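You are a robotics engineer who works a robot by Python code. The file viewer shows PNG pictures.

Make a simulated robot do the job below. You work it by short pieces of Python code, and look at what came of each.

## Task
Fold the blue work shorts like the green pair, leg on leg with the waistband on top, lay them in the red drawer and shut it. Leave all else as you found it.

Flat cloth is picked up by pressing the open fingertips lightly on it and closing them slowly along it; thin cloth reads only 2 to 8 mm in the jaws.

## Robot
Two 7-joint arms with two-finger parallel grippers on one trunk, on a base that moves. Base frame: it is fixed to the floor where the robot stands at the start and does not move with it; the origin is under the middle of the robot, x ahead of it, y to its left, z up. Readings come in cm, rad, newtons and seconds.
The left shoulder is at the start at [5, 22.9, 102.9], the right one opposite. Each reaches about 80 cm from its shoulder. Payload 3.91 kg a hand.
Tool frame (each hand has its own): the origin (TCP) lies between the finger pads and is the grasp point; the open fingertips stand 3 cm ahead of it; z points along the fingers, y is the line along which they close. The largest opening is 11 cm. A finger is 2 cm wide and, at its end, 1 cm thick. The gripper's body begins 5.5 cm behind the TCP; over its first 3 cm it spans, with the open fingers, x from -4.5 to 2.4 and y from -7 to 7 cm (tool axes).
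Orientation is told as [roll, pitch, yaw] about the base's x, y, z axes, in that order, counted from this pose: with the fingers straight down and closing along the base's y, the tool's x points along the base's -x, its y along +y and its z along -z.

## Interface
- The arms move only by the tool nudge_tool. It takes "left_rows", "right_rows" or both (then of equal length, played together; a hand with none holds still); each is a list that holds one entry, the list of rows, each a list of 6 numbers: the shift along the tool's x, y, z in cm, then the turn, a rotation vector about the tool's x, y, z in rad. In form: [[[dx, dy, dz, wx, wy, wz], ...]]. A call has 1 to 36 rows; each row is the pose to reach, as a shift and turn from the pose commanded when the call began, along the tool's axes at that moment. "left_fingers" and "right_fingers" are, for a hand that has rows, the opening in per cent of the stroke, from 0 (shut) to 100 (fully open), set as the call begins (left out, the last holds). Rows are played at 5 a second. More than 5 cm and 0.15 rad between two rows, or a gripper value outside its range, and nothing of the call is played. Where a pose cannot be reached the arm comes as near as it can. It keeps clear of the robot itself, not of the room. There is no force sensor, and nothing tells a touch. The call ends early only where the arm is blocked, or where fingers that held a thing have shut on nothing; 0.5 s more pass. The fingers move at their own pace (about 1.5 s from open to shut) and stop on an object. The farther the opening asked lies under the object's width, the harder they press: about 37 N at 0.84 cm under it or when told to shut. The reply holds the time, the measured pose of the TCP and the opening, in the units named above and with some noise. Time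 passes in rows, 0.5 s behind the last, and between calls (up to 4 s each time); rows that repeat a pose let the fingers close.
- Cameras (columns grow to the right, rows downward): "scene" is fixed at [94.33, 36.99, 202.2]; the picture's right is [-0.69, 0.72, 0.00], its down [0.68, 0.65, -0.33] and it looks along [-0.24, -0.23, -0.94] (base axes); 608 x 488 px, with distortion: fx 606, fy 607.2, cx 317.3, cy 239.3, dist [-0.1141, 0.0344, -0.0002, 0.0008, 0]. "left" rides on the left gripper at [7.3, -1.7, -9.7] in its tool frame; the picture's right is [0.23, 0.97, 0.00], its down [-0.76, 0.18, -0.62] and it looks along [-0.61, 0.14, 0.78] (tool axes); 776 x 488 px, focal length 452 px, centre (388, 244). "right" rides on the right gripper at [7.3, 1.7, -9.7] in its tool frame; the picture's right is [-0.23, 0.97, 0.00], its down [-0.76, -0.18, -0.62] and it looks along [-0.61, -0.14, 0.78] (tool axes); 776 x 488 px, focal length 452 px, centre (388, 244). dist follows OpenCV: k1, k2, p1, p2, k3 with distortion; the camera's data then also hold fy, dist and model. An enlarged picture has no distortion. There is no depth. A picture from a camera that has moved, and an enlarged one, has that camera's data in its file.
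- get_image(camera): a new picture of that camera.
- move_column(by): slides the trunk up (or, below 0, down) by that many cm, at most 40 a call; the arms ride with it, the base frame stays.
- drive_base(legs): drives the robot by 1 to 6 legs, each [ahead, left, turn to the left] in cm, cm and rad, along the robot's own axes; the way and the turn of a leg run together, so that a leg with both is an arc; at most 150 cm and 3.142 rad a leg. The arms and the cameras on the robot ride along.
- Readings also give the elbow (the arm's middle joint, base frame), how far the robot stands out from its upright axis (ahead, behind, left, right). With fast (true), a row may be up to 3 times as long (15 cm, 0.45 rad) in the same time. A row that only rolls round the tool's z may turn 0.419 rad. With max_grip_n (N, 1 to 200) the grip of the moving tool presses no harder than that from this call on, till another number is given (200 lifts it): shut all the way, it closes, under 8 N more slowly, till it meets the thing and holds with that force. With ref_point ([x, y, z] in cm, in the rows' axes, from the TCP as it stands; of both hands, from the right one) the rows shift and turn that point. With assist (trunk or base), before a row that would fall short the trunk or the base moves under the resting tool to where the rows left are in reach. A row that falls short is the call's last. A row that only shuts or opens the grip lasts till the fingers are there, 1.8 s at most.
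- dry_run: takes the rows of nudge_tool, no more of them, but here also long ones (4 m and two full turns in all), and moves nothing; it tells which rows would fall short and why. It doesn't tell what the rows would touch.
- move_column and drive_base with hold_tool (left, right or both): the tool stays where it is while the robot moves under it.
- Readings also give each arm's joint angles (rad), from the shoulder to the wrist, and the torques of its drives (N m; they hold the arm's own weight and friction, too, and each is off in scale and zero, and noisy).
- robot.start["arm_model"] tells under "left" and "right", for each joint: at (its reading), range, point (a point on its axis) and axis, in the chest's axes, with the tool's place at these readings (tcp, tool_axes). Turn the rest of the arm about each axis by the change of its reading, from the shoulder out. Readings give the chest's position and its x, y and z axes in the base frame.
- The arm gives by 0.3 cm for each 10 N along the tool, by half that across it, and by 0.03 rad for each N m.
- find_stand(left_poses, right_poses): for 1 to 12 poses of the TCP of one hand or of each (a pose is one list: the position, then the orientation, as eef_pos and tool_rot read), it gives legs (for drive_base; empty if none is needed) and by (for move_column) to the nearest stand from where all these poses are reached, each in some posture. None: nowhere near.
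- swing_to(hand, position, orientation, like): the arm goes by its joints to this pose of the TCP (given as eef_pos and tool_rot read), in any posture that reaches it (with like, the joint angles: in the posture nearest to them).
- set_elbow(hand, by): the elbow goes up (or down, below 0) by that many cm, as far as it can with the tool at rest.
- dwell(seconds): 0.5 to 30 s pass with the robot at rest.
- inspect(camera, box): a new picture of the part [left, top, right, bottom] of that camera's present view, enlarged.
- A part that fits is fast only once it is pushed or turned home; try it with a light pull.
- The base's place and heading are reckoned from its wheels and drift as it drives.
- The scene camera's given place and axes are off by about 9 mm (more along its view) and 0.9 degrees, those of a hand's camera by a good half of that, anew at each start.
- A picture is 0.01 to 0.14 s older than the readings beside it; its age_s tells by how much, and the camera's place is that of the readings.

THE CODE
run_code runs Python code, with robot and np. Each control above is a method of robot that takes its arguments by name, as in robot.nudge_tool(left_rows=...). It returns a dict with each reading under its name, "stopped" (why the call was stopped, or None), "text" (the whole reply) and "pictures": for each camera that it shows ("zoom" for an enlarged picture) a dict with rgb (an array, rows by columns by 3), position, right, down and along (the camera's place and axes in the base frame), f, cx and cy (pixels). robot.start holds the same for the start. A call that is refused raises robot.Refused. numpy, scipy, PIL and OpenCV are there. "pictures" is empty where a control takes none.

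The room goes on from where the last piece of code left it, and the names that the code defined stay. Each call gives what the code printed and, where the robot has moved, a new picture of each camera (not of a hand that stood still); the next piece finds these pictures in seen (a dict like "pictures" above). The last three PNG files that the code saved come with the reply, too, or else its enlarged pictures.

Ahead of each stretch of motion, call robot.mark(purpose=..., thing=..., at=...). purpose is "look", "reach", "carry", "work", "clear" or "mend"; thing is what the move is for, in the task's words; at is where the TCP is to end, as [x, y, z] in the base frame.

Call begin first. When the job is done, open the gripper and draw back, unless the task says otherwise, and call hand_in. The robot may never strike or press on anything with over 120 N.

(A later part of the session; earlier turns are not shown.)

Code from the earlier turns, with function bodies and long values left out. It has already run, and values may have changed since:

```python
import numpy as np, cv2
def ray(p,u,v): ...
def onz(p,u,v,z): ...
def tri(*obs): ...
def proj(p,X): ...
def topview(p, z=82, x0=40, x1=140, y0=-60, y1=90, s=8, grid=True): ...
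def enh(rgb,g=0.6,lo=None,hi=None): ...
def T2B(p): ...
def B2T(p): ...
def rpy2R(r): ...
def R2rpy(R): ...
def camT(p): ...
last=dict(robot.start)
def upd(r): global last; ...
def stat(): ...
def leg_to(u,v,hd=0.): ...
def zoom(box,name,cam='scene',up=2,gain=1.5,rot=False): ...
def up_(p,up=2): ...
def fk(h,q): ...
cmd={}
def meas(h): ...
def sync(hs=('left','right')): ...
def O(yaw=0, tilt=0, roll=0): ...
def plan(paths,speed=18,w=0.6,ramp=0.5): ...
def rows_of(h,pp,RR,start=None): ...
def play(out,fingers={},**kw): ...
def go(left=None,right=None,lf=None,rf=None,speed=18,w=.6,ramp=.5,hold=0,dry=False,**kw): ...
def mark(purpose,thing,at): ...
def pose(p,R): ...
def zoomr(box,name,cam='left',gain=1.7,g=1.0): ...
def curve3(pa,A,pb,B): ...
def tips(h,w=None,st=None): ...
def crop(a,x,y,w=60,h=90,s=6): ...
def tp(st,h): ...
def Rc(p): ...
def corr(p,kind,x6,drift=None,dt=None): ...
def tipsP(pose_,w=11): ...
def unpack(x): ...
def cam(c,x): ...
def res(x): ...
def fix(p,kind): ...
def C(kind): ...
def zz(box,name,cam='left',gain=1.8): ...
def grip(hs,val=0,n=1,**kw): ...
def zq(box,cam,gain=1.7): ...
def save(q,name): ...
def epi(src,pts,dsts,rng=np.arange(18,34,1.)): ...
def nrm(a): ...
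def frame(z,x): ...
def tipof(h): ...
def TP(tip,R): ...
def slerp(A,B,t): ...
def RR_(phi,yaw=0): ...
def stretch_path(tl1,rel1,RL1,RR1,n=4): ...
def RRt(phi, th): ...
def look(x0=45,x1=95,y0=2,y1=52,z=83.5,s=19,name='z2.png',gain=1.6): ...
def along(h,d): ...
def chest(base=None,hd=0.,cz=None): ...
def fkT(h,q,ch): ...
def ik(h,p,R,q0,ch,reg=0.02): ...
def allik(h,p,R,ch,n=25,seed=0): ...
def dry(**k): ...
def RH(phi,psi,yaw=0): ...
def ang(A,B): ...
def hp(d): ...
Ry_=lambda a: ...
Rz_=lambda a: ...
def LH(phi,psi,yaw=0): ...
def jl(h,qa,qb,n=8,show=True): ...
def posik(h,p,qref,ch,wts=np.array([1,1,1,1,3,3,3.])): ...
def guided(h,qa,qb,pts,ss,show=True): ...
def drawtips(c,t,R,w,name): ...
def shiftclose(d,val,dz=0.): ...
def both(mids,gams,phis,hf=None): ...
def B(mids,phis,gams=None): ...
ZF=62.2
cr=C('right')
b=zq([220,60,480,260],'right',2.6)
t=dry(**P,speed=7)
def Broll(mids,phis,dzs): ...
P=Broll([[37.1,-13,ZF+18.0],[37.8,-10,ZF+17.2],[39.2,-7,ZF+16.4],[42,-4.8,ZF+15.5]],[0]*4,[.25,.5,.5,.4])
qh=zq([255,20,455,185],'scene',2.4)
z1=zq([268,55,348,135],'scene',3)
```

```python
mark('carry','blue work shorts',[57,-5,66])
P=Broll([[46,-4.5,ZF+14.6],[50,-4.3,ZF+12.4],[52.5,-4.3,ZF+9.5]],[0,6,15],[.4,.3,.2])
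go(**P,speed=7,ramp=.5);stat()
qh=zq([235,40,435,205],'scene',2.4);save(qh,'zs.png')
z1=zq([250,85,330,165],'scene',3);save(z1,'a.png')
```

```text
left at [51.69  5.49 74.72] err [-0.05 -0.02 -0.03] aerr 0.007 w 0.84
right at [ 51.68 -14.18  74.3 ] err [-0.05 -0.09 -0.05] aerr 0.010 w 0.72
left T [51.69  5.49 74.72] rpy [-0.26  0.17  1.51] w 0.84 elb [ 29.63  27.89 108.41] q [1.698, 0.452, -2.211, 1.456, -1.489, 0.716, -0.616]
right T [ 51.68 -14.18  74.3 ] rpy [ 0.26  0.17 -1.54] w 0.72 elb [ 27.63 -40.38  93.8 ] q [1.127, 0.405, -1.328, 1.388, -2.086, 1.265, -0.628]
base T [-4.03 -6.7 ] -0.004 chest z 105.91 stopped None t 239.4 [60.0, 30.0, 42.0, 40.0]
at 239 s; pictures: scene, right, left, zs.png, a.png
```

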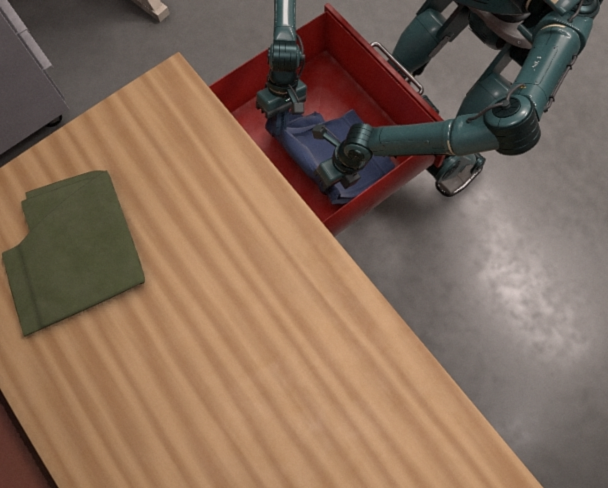

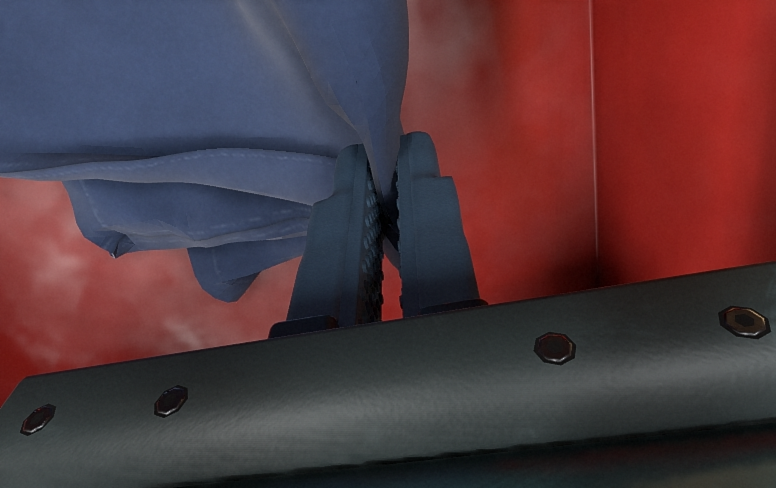

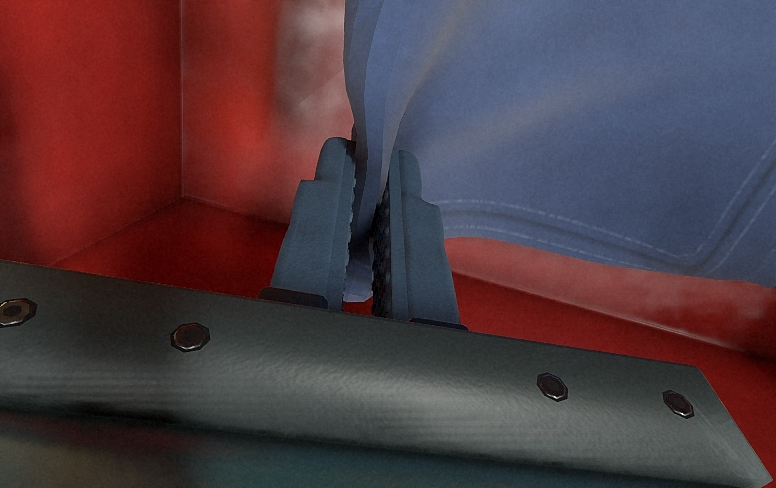

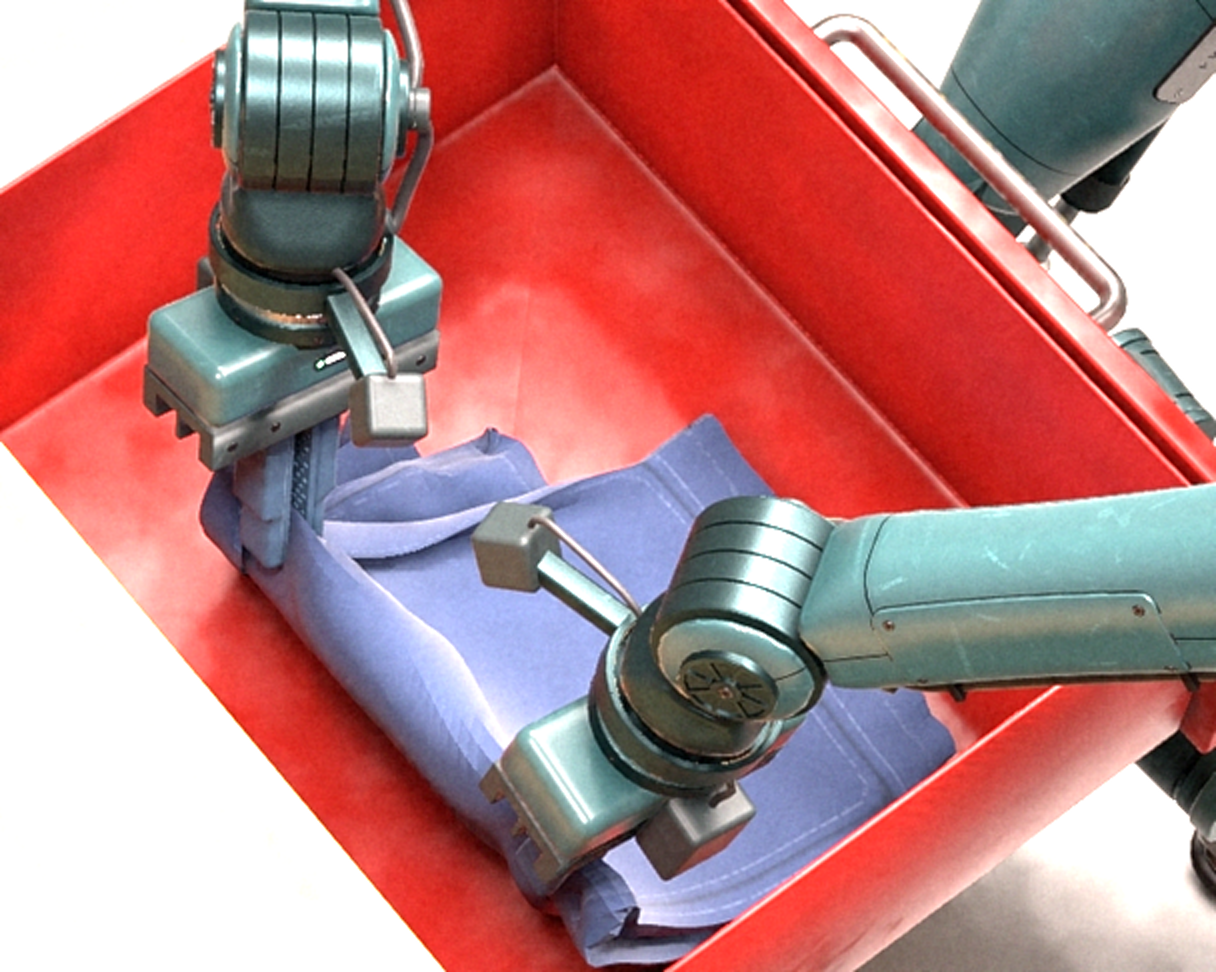

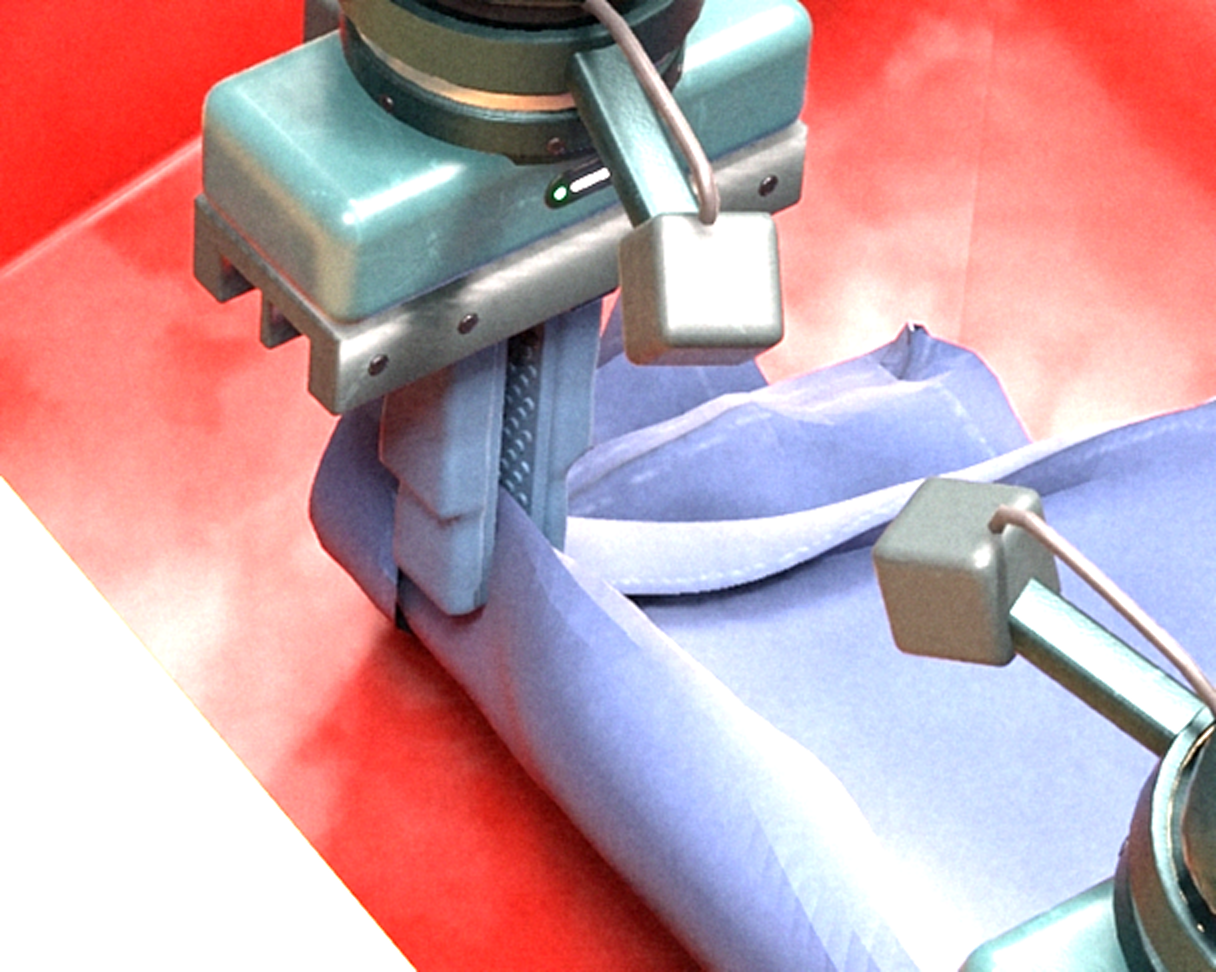

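```python
cr=C('right');cl=C('left')
print('lower leg',[onz(cr,*p,ZF+.4) for p in ((188,250),(203,288),(231,302),(262,272),(300,257))])
print('upper leg',[onz(cr,*p,ZF+1) for p in ((66,183),(113,257))])
print('back wall',onz(cr,597,255,ZF),onz(cr,590,5,ZF),onz(cl,183,197,ZF),'left wall',onz(cl,600,310,ZF))
print('band',onz(qh,710,415,ZF+.8),onz(qh,955,752,ZF+.8))
# housing size from the scene zoom
pR,QR=meas('right')
for nm,pt in (('far low in',(2.4,5.5,-5.5)),('far low out',(-2.4,5.5,-5.5)),('near low in',(2.4,-5.5,-5.5)),('far top in',(2.4,5.5,-10.5)),('tip',(1,1.3,3))):
    print(nm,proj(z1,pR+QR@np.array(pt)))
```

```text
lower leg [array([ 42.35, -17.8 ,  62.6 ]), array([ 42.11, -20.16,  62.6 ]), array([ 43.1 , -21.52,  62.6 ]), array([ 45.33, -20.32,  62.6 ]), array([ 47.55, -20.14,  62.6 ])]
upper leg [array([ 39.2 , -12.79,  63.2 ]), array([ 39.21, -16.75,  63.2 ])]
back wall [ 65.51 -26.8   62.2 ] [ 65.35 -11.85  62.2 ] [65.13 13.09 62.2 ] left wall [39.41 12.47 62.2 ]
band [ 30.56 -10.54  63.  ] [32.57  8.82 63.  ]
far low in [[291.09 415.01]]
far low out [[140.89 265.39]]
near low in [[757.01 194.04]]
far top in [[296.5  209.54]]
tip [[413.39 608.99]]
at 239 s; pictures: none, as the robot has not moved
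```

```python
P=Broll([[55.3,-4.3,ZF+6.2],[58,-4.3,ZF+3.8],[60,-4.3,ZF+2.8]],[25,30,33],[.1,0,0])
t=dry(**P,speed=6);print(t)
if 'every row' in t:
    go(**P,speed=6,w=.35,ramp=.5);stat()
    qh=zq([225,55,425,220],'scene',2.4);save(qh,'zs.png')
```

```text
every row is in reach
left at [58.29  5.45 67.48] err [-0.11 -0.07  0.  ] aerr 0.007 w 0.81
right at [ 58.25 -14.16  67.42] err [-0.13 -0.09 -0.06] aerr 0.009 w 0.72
left T [58.29  5.45 67.48] rpy [-0.58  0.15  1.46] w 0.81 elb [ 30.19  25.45 100.69] q [1.431, 0.368, -2.15, 1.187, -2.053, 0.475, -0.34]
right T [ 58.25 -14.16  67.42] rpy [ 0.58  0.14 -1.5 ] w 0.72 elb [ 27.1  -37.33  90.7 ] q [1.031, 0.304, -1.405, 1.121, -2.419, 0.86, -0.599]
base T [-4.03 -6.7 ] -0.004 chest z 105.93 stopped None t 242.1 [65.0, 30.0, 40.0, 37.0]
at 242 s; pictures: scene, right, left, zs.png
```

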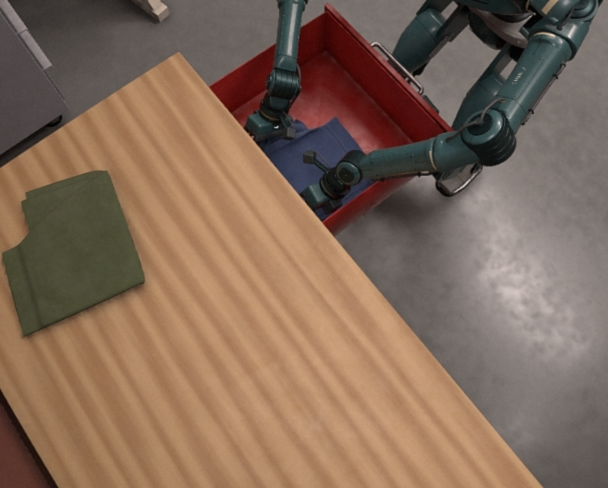

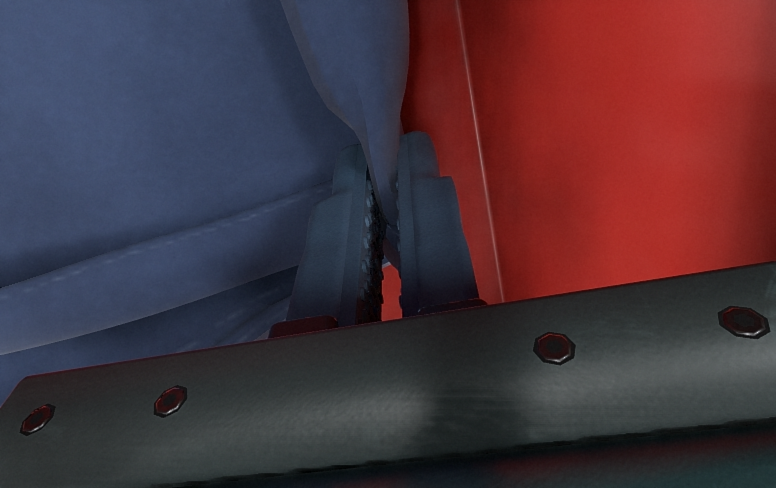

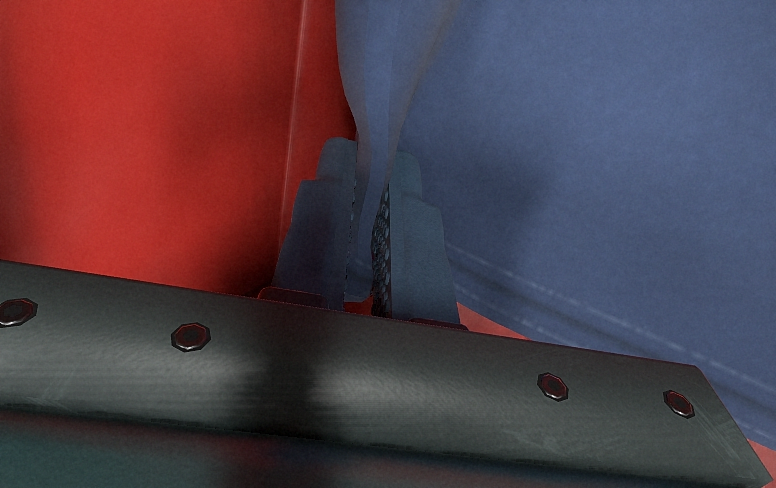

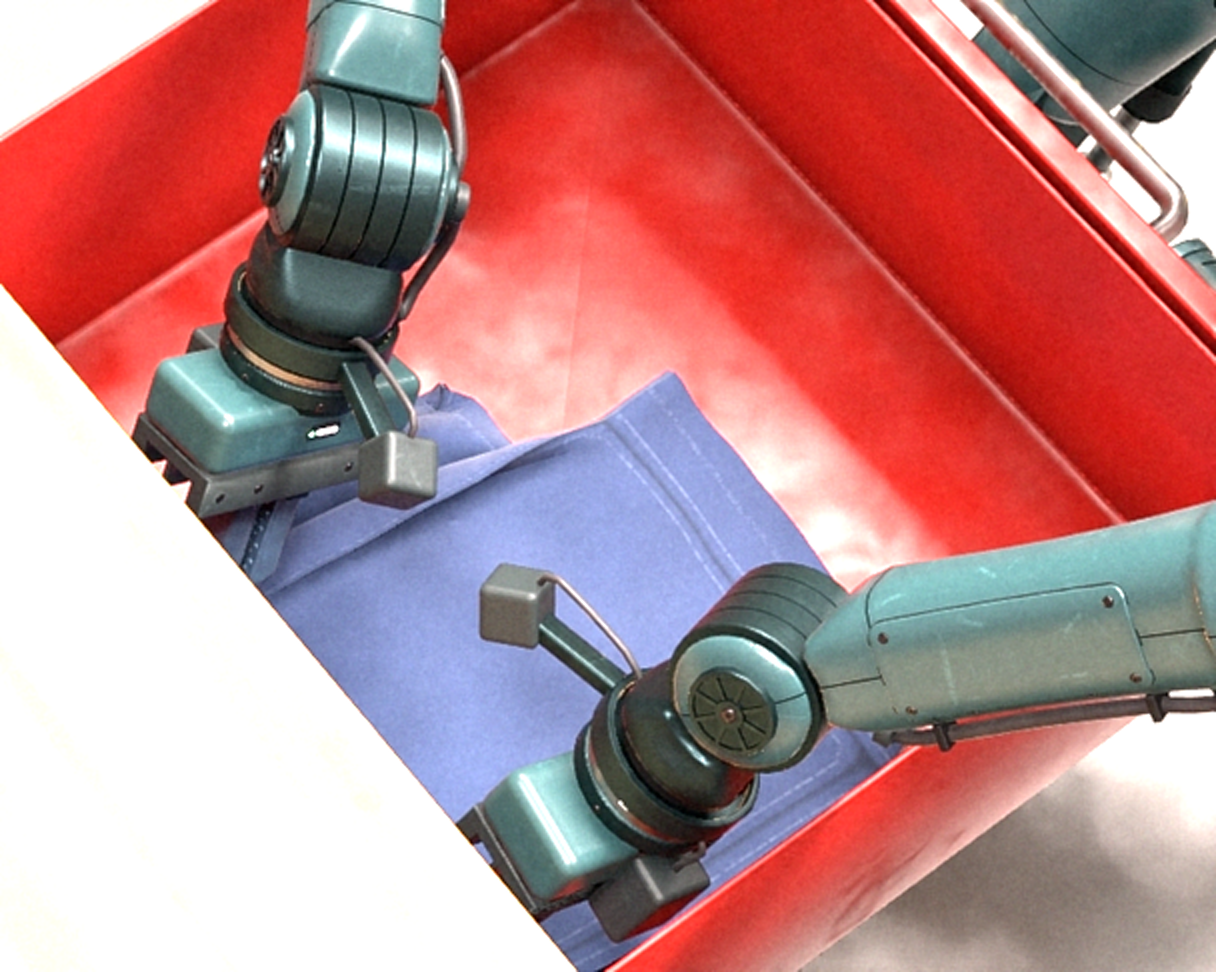

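```python
n33=np.array([np.cos(np.radians(33)),0,np.sin(np.radians(33))])
mark('clear','blue work shorts',[50,-4.3,78])
out={}
for h in ('left','right'):
    p,Q=cmd[h];e=.4*n33-.5*Q[:,2];out[h]=(np.array([p+e*.6,p+e,p+e]),np.array([Q]*3))
play(out,{'left':36,'right':36})
im0={h:robot.get_image(camera=h)['pictures'][h]['rgb'] for h in ('left','right')}
save(np.clip(np.hstack([im0['left'],im0['right']])*2.,0,255).astype(np.uint8),'a.png')
```

```text
left at [58.44  5.66 68.11] err [-0.03  0.04  0.  ] aerr 0.008 w 3.92
right at [ 58.39 -14.34  68.01] err [-0.06 -0.18 -0.1 ] aerr 0.006 w 3.92
at 243 s; pictures: scene, right, left, a.png
```

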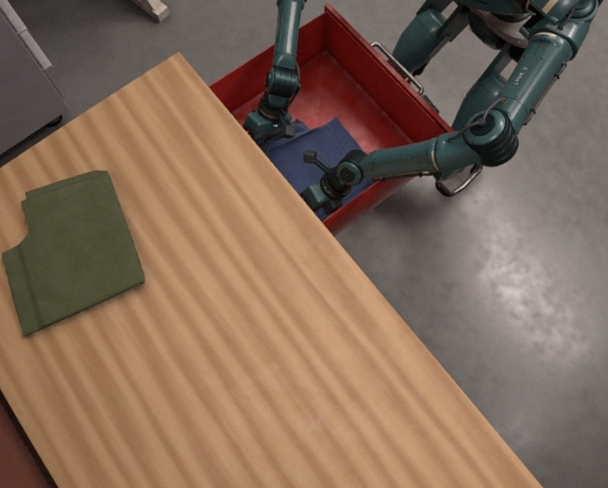

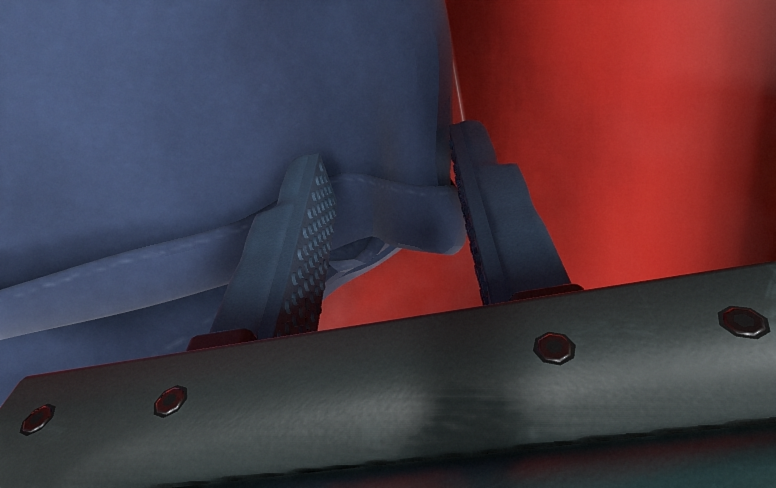

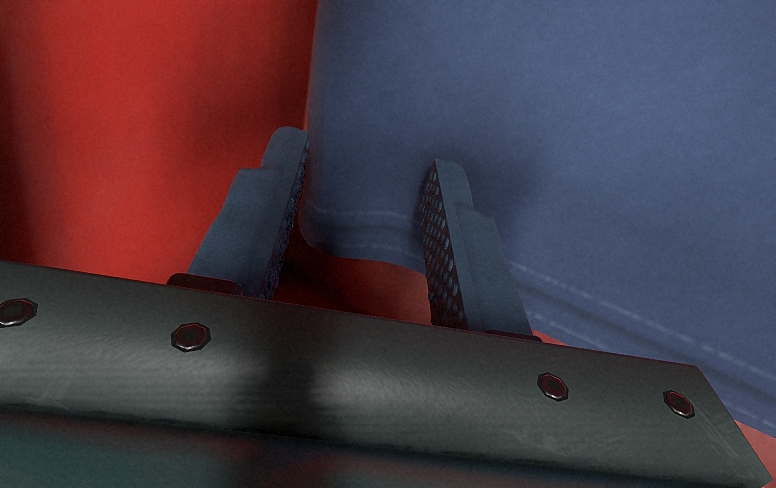

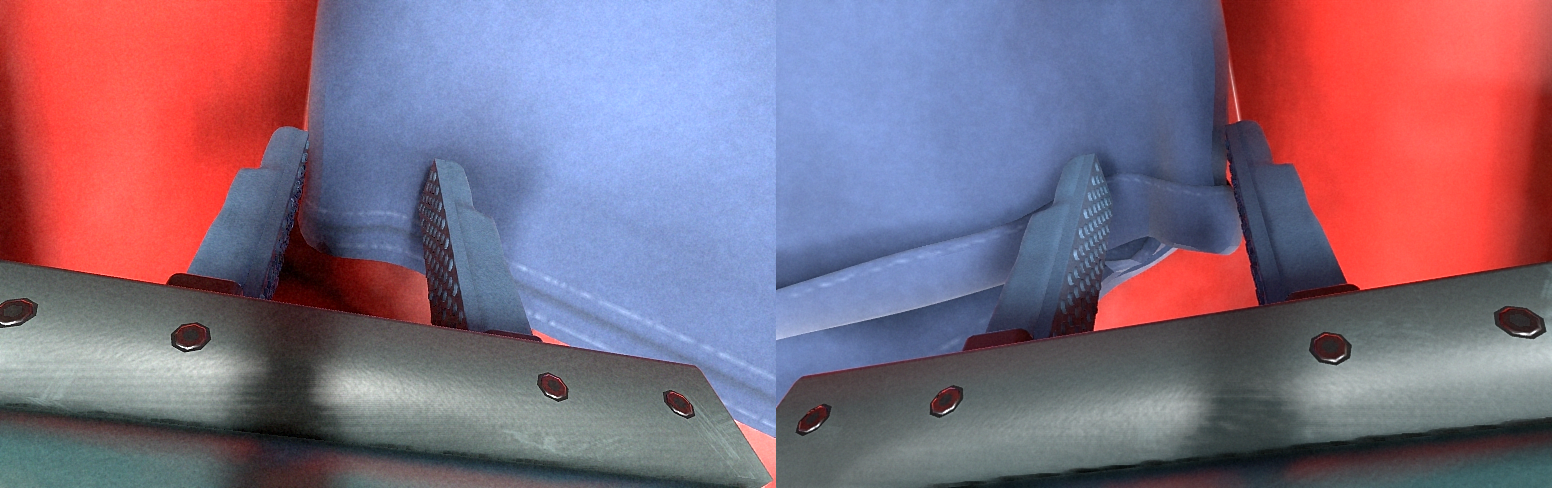

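```python
d33=np.array([-np.sin(np.radians(33)),0,np.cos(np.radians(33))])
PL_=[(cmd['left'][0]+6*d33+[0,-.3,0],cmd['left'][1]),(np.array([48.5,5.5,81.]),LH(20,10,0))]
PR_=[(cmd['right'][0]+6*d33,cmd['right'][1]),(np.array([48.5,-16,81.]),RH(20,10,0))]
t=dry(left=PL_,right=PR_,speed=12);print(t)
if 'every row' in t:
    go(left=PL_,right=PR_,speed=[9,15],ramp=.5);stat()
    qh=zq([235,55,425,220],'scene',2.4);save(qh,'zs.png')
```

```text
every row is in reach
left at [48.43  5.52 81.01] err [-0.07  0.02  0.01] aerr 0.005 w 3.92
right at [ 48.46 -16.07  80.95] err [-0.04 -0.07 -0.05] aerr 0.007 w 3.92
left T [48.43  5.52 81.01] rpy [-0.35  0.17  1.51] w 3.92 elb [ 27.19  32.09 110.58] q [1.789, 0.607, -2.096, 1.751, -1.738, 0.84, -0.372]
right T [ 48.46 -16.07  80.95] rpy [ 0.36  0.16 -1.52] w 3.92 elb [ 26.48 -44.89  96.18] q [1.185, 0.564, -1.299, 1.714, -2.114, 1.358, -0.497]
base T [-4.03 -6.7 ] -0.004 chest z 105.9 stopped None t 245.4 [56.0, 30.0, 46.0, 44.0]
at 245 s; pictures: scene, right, left, zs.png
```

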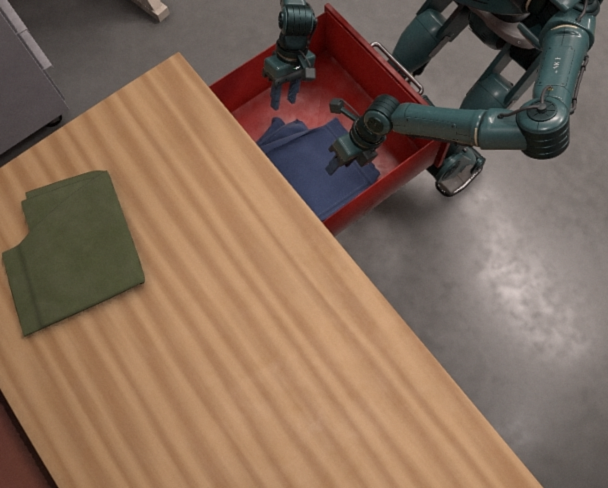

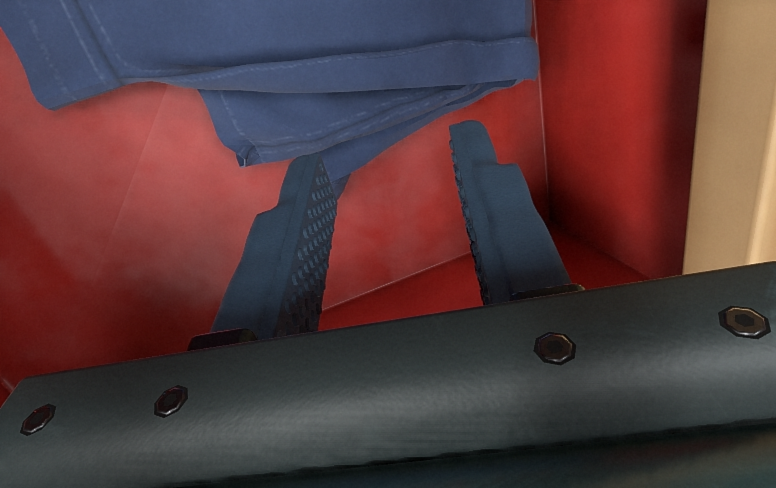

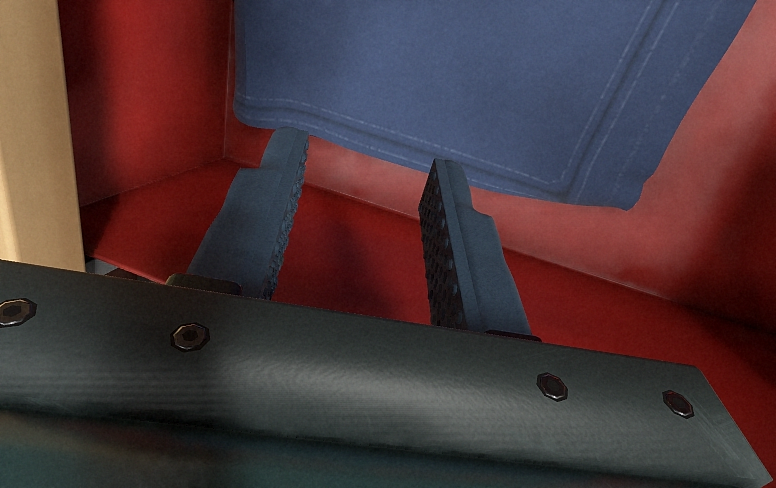

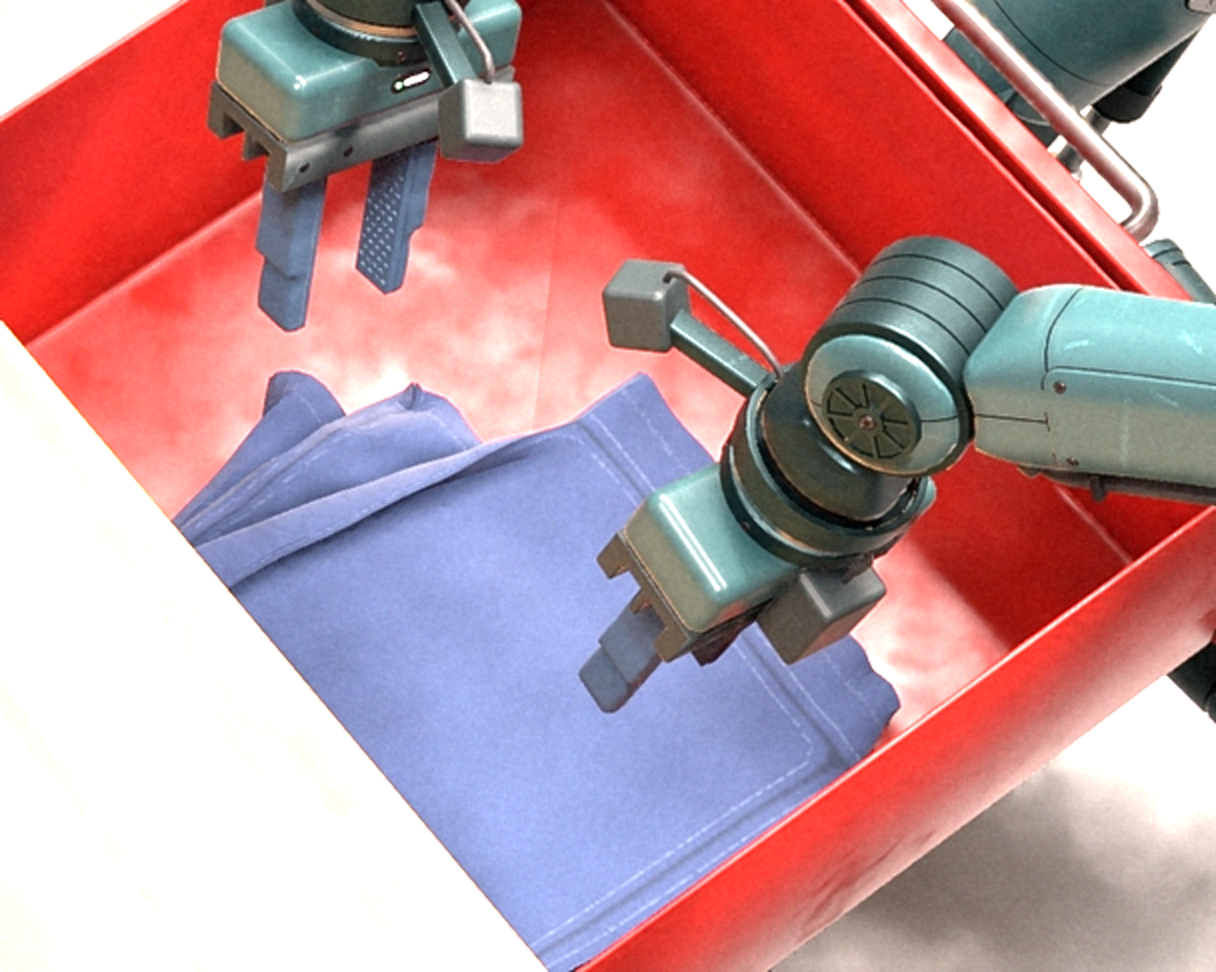

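```python
cr=C('right');cl=C('left')
tr_=topview(cr,z=63.3,x0=28,x1=68,y0=-28,y1=14,s=13);tl_=topview(cl,z=63.3,x0=28,x1=68,y0=-28,y1=14,s=13)
save(np.clip(np.hstack([tl_,tr_])*1.9,0,255).astype(np.uint8),'a.png')
qg=zq([0,150,170,350],'scene',2.0)
cs=C('scene');tg=topview(cs,z=82.5,x0=85,x1=125,y0=-35,y1=7,s=13);ts=topview(cs,z=63.3,x0=28,x1=68,y0=-28,y1=14,s=13)
save(np.clip(np.hstack([ts,tg])*1.9,0,255).astype(np.uint8),'b.png');save(qg,'zs.png')
```

```text
at 245 s; pictures: a.png, b.png, zs.png
```

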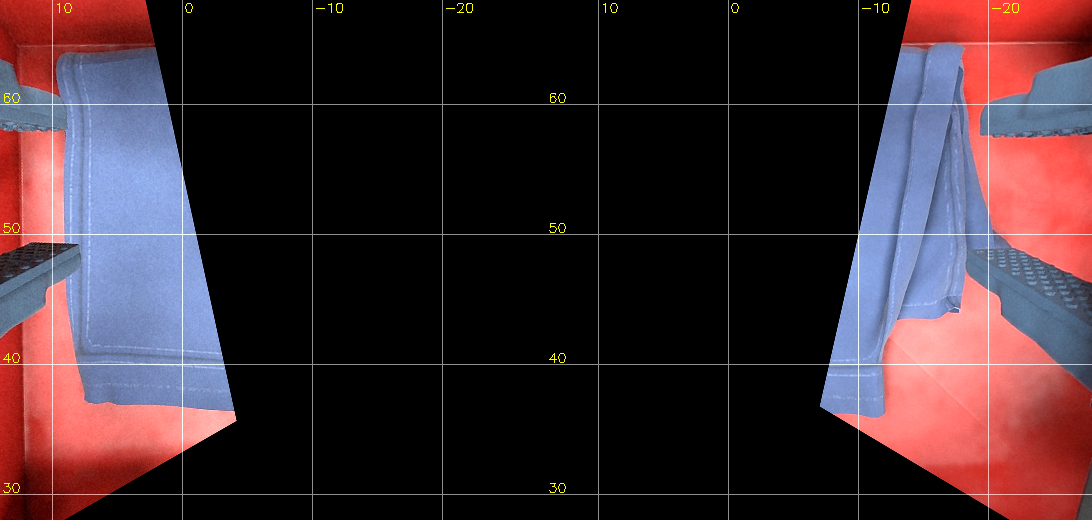

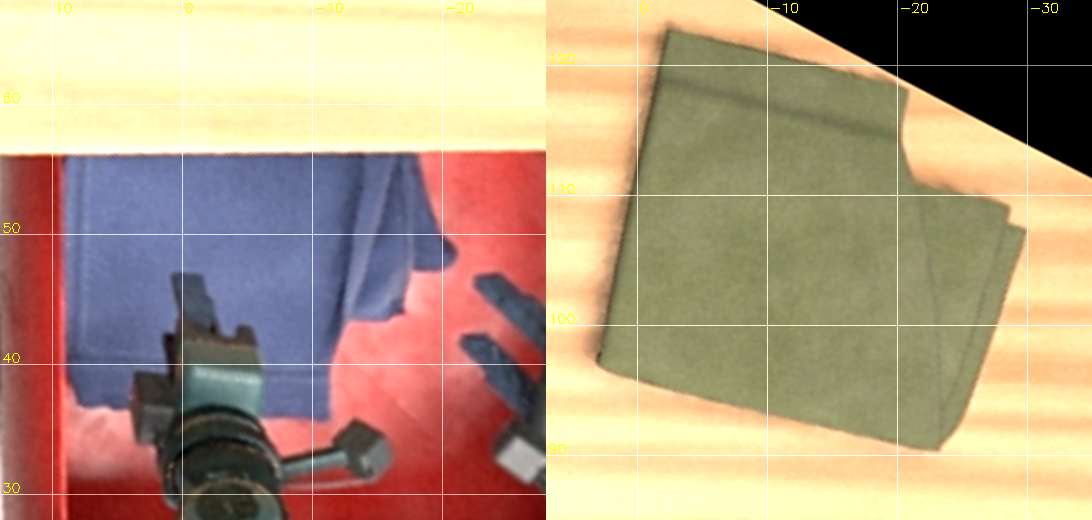

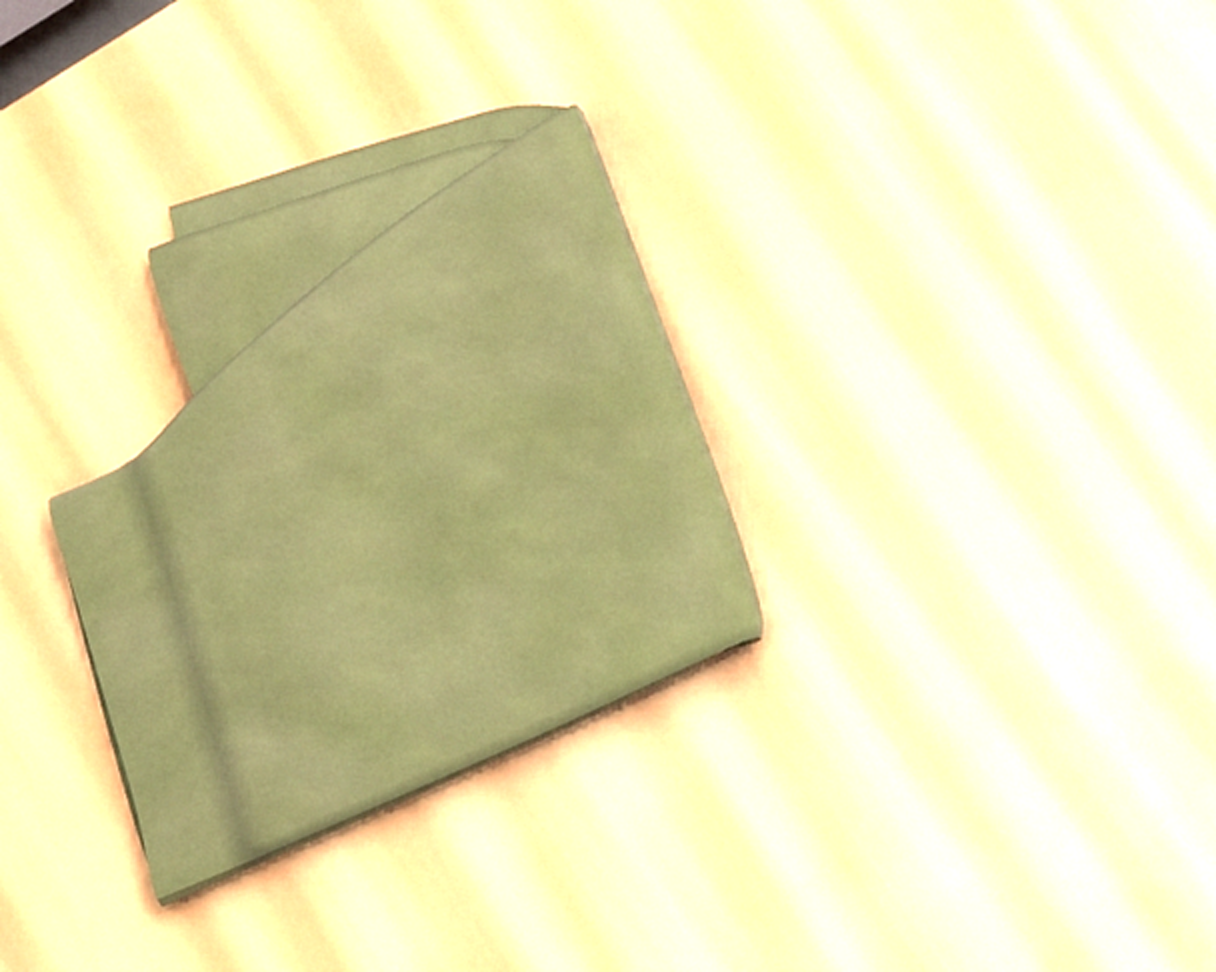

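```python
z1=zq([252,102,322,160],'scene',3);save(z1,'a.png')
b=zq([180,20,560,230],'right',2.2);save(b,'b.png')
```

```text
at 245 s; pictures: a.png, b.png
```

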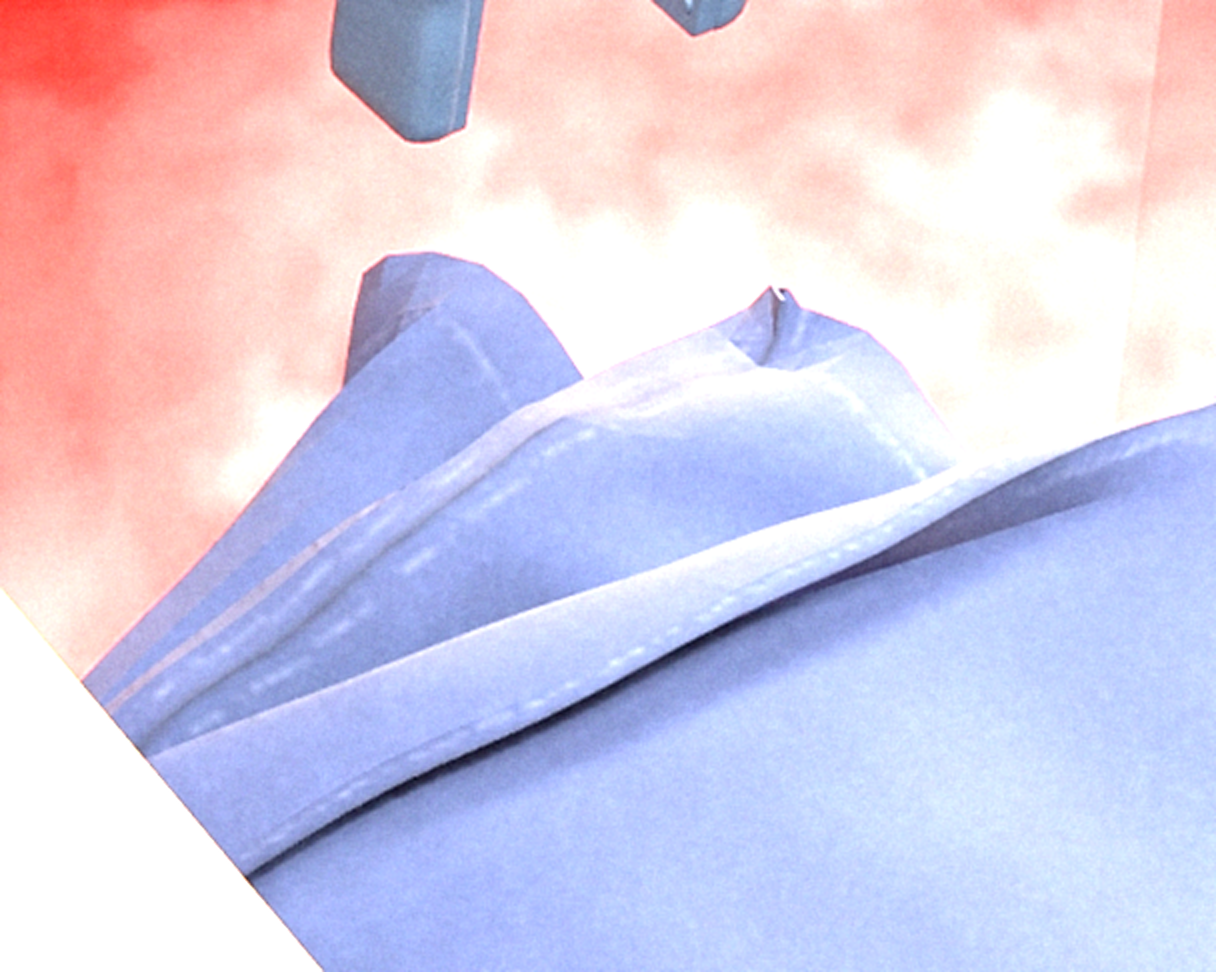

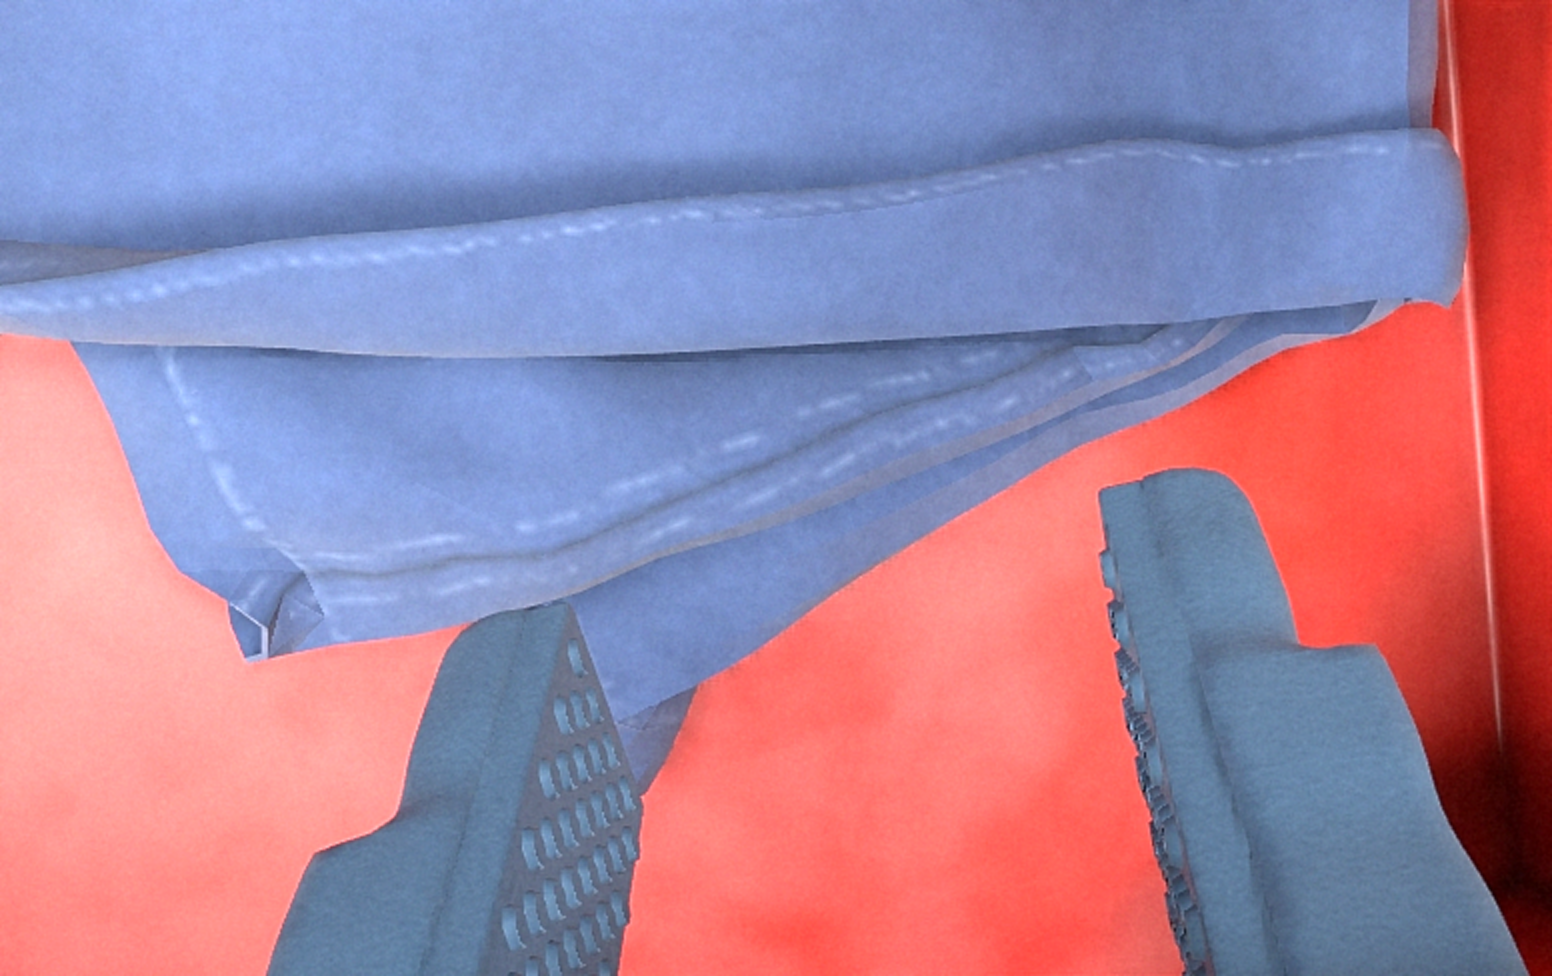

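```python
cr=C('right')
push=[((34,-21,85),8),((21.5,-24.5,83),0),((18,-24.5,78),0),((18.5,-24.5,73.5),3),((28,-24.5,73.2),18),((42,-24.3,73),38),((54,-24.1,73),47),((59.9,-24,73),47)]
for cz in (115,121):
    ch2=chest((-4.2,-6.7),0,cz);q=np.array(last['right_joint angles'])
    print(cz)
    for t_,ph in push:
        q,ep,ea=ik('right',*TP(t_,RH(ph,12)),q,ch2,reg=.003);print(t_,q,round(ep,2),round(ea,2),'elb',fkT('right',q,ch2)[2][3])
```

```text
115
(34, -21, 85) [ 1.06  0.92 -1.31  2.18 -1.96  1.38 -0.37] 0.0 0.0 elb [ 18.8  -53.04 105.45]
(21.5, -24.5, 83) [ 0.95  1.18 -1.4   2.49 -1.98  1.31 -0.27] 0.01 0.0 elb [ 12.09 -57.49 107.28]
(18, -24.5, 78) [ 0.88  1.18 -1.61  2.49 -2.23  1.18 -0.2 ] 0.03 0.0 elb [ 11.16 -57.55 106.26]
(18.5, -24.5, 73.5) [ 0.78  1.14 -1.66  2.4  -2.43  1.09 -0.18] 0.0 0.0 elb [ 11.   -56.93 104.34]
(28, -24.5, 73.2) [ 0.8   1.08 -1.61  2.26 -2.62  1.01 -0.18] 0.0 0.0 elb [ 12.48 -56.03 103.61]
(42, -24.3, 73) [ 0.35  0.84 -0.96  1.95 -2.84  0.91 -0.55] 0.0 0.0 elb [  9.51 -51.48  94.75]
(54, -24.1, 73) [ 0.55  0.65 -0.98  1.55 -2.84  0.69 -0.67] 0.0 0.0 elb [ 15.12 -46.93  93.57]
(59.9, -24, 73) [ 0.7   0.54 -1.02  1.28 -2.69  0.61 -0.8 ] 0.0 0.0 elb [ 19.26 -43.95  94.56]
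121
(34, -21, 85) [ 0.95  0.9  -1.38  2.1  -2.1   1.26 -0.39] 0.0 0.0 elb [ 18.07 -52.56 109.21]
(21.5, -24.5, 83) [ 0.81  1.13 -1.47  2.38 -2.16  1.2  -0.3 ] 0.0 0.0 elb [ 11.73 -56.81 110.77]
(18, -24.5, 78) [ 0.66  1.12 -1.56  2.34 -2.38  1.1  -0.25] 0.0 0.0 elb [ 10.27 -56.58 108.87]
(18.5, -24.5, 73.5) [ 0.58  1.06 -1.59  2.22 -2.54  1.   -0.23] 0.0 0.0 elb [ 10.04 -55.69 106.9 ]
(28, -24.5, 73.2) [ 0.61  1.   -1.53  2.09 -2.72  0.91 -0.22] 0.0 0.0 elb [ 11.38 -54.63 105.96]
(42, -24.3, 73) [-0.05  0.4  -0.38  1.76 -2.84  0.88 -1.21] 0.03 0.02 elb [  1.27 -40.87  92.06]
(54, -24.1, 73) [ 0.24  0.27 -0.4   1.35 -2.84  0.64 -1.33] 0.0 0.0 elb [  9.8  -37.22  92.27]
(59.9, -24, 73) [ 0.45  0.22 -0.44  1.06 -2.74  0.57 -1.42] 0.0 0.0 elb [ 15.67 -35.45  94.36]
at 245 s; pictures: none, as the robot has not moved
```

```python
mark('clear','blue work shorts',[48.5,-16,94])
upd(robot.move_column(by=13));sync();stat()
def pushpath(psis,phs):
    pts=[(35,-21,86),(21.8,-24.5,83.5),(18,-24.5,79),(18.5,-24.5,74.2),(28,-24.5,74),(42,-24.3,73.8),(54,-24.1,73.6),(59.9,-24,73.6)]
    return [TP(t_,RH(ph,ps)) for t_,ph,ps in zip(pts,phs,psis)]
for psis in ([12]*8,[12,14,15,15,17,18,16,15],[12,16,18,20,22,22,20,20]):
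    for phs in ([8,0,0,0,10,24,38,43],[8,0,0,3,15,32,43,43]):
        print(psis,phs,dry(right=pushpath(psis,phs),speed=15)[:150])
```

```text
left T [48.46  5.55 93.87] rpy [-0.35  0.17  1.51] w 3.92 elb [ 27.21  32.   123.81] q [1.796, 0.602, -2.11, 1.749, -1.733, 0.831, -0.37]
right T [ 48.46 -16.05  93.83] rpy [ 0.35  0.16 -1.51] w 3.92 elb [ 26.48 -44.88 109.09] q [1.185, 0.564, -1.3, 1.712, -2.114, 1.356, -0.497]
base T [-4.03 -6.7 ] -0.004 chest z 118.85 stopped None t 247.6 [56.0, 30.0, 46.0, 44.0]
[12, 12, 12, 12, 12, 12, 12, 12] [8, 0, 0, 0, 10, 24, 38, 43] every row is in reach
[12, 12, 12, 12, 12, 12, 12, 12] [8, 0, 0, 3, 15, 32, 43, 43] every row is in reach
[12, 14, 15, 15, 17, 18, 16, 15] [8, 0, 0, 0, 10, 24, 38, 43] every row is in reach
[12, 14, 15, 15, 17, 18, 16, 15] [8, 0, 0, 3, 15, 32, 43, 43] every row is in reach
[12, 16, 18, 20, 22, 22, 20, 20] [8, 0, 0, 0, 10, 24, 38, 43] every row is in reach
[12, 16, 18, 20, 22, 22, 20, 20] [8, 0, 0, 3, 15, 32, 43, 43] every row is in reach
at 248 s; pictures: scene, right, left
```

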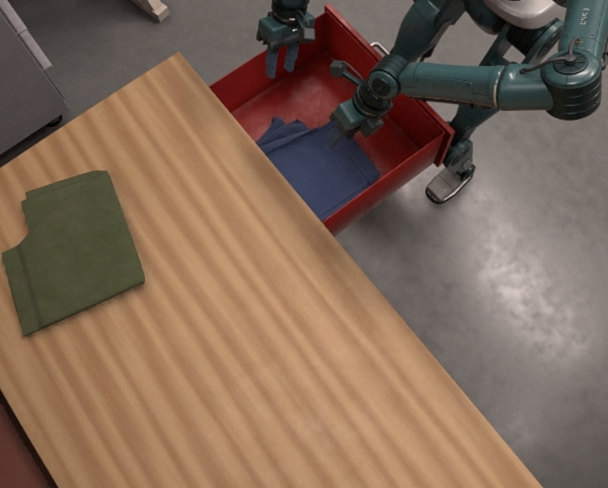

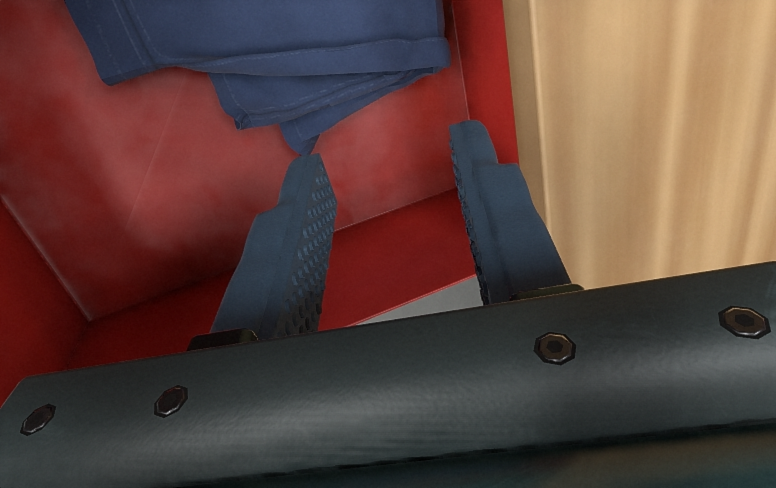

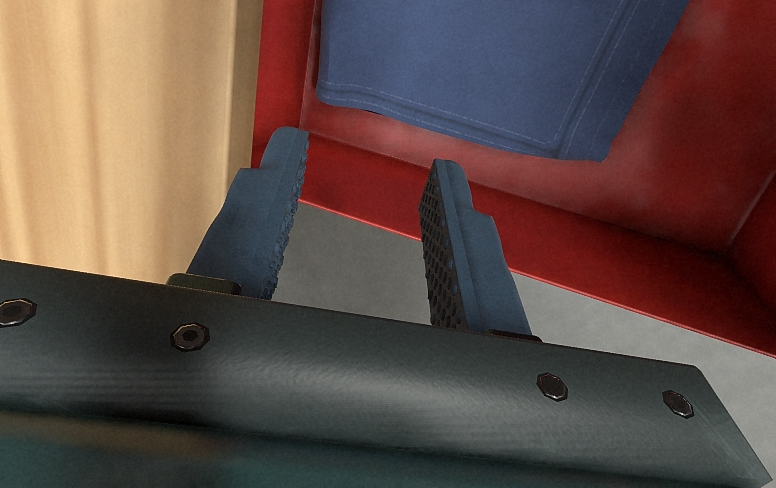

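```python
PP=pushpath([12]*8,[8,0,0,3,15,32,43,43])
mark('reach','red drawer',PP[3][0])
go(right=PP[:4],rf=0,speed=[20,18,12,10],ramp=.5);stat()
print(dry(right=PP[4:],speed=14))
cr_=fix(camT(robot.get_image(camera='right')['pictures']['right']),'right')
print(proj(cr_,[[22.3,-32,77.5],[22.3,-24,77.5],[22.3,-20,77.5]]))
```

```text
right at [ 18.27 -25.13  77.2 ] err [-0.08 -0.01  0.07] aerr 0.009 w 0.0
left T [48.46  5.53 93.95] rpy [-0.35  0.17  1.51] w 3.92 elb [ 27.22  32.02 123.91] q [1.794, 0.602, -2.11, 1.749, -1.735, 0.829, -0.37]
right T [ 18.27 -25.13  77.2 ] rpy [ 0.05  0.22 -1.55] w 0.0 elb [  9.87 -56.57 105.7 ] q [0.585, 1.094, -1.539, 2.307, -2.498, 1.066, -0.236]
base T [-4.03 -6.7 ] -0.004 chest z 118.97 stopped None t 251.4 [56.0, 30.0, 46.0, 55.0]
every row is in reach
[[562.62 396.59]
 [546.72 155.14]
 [534.16 -35.54]]
at 251 s; pictures: scene, right
```

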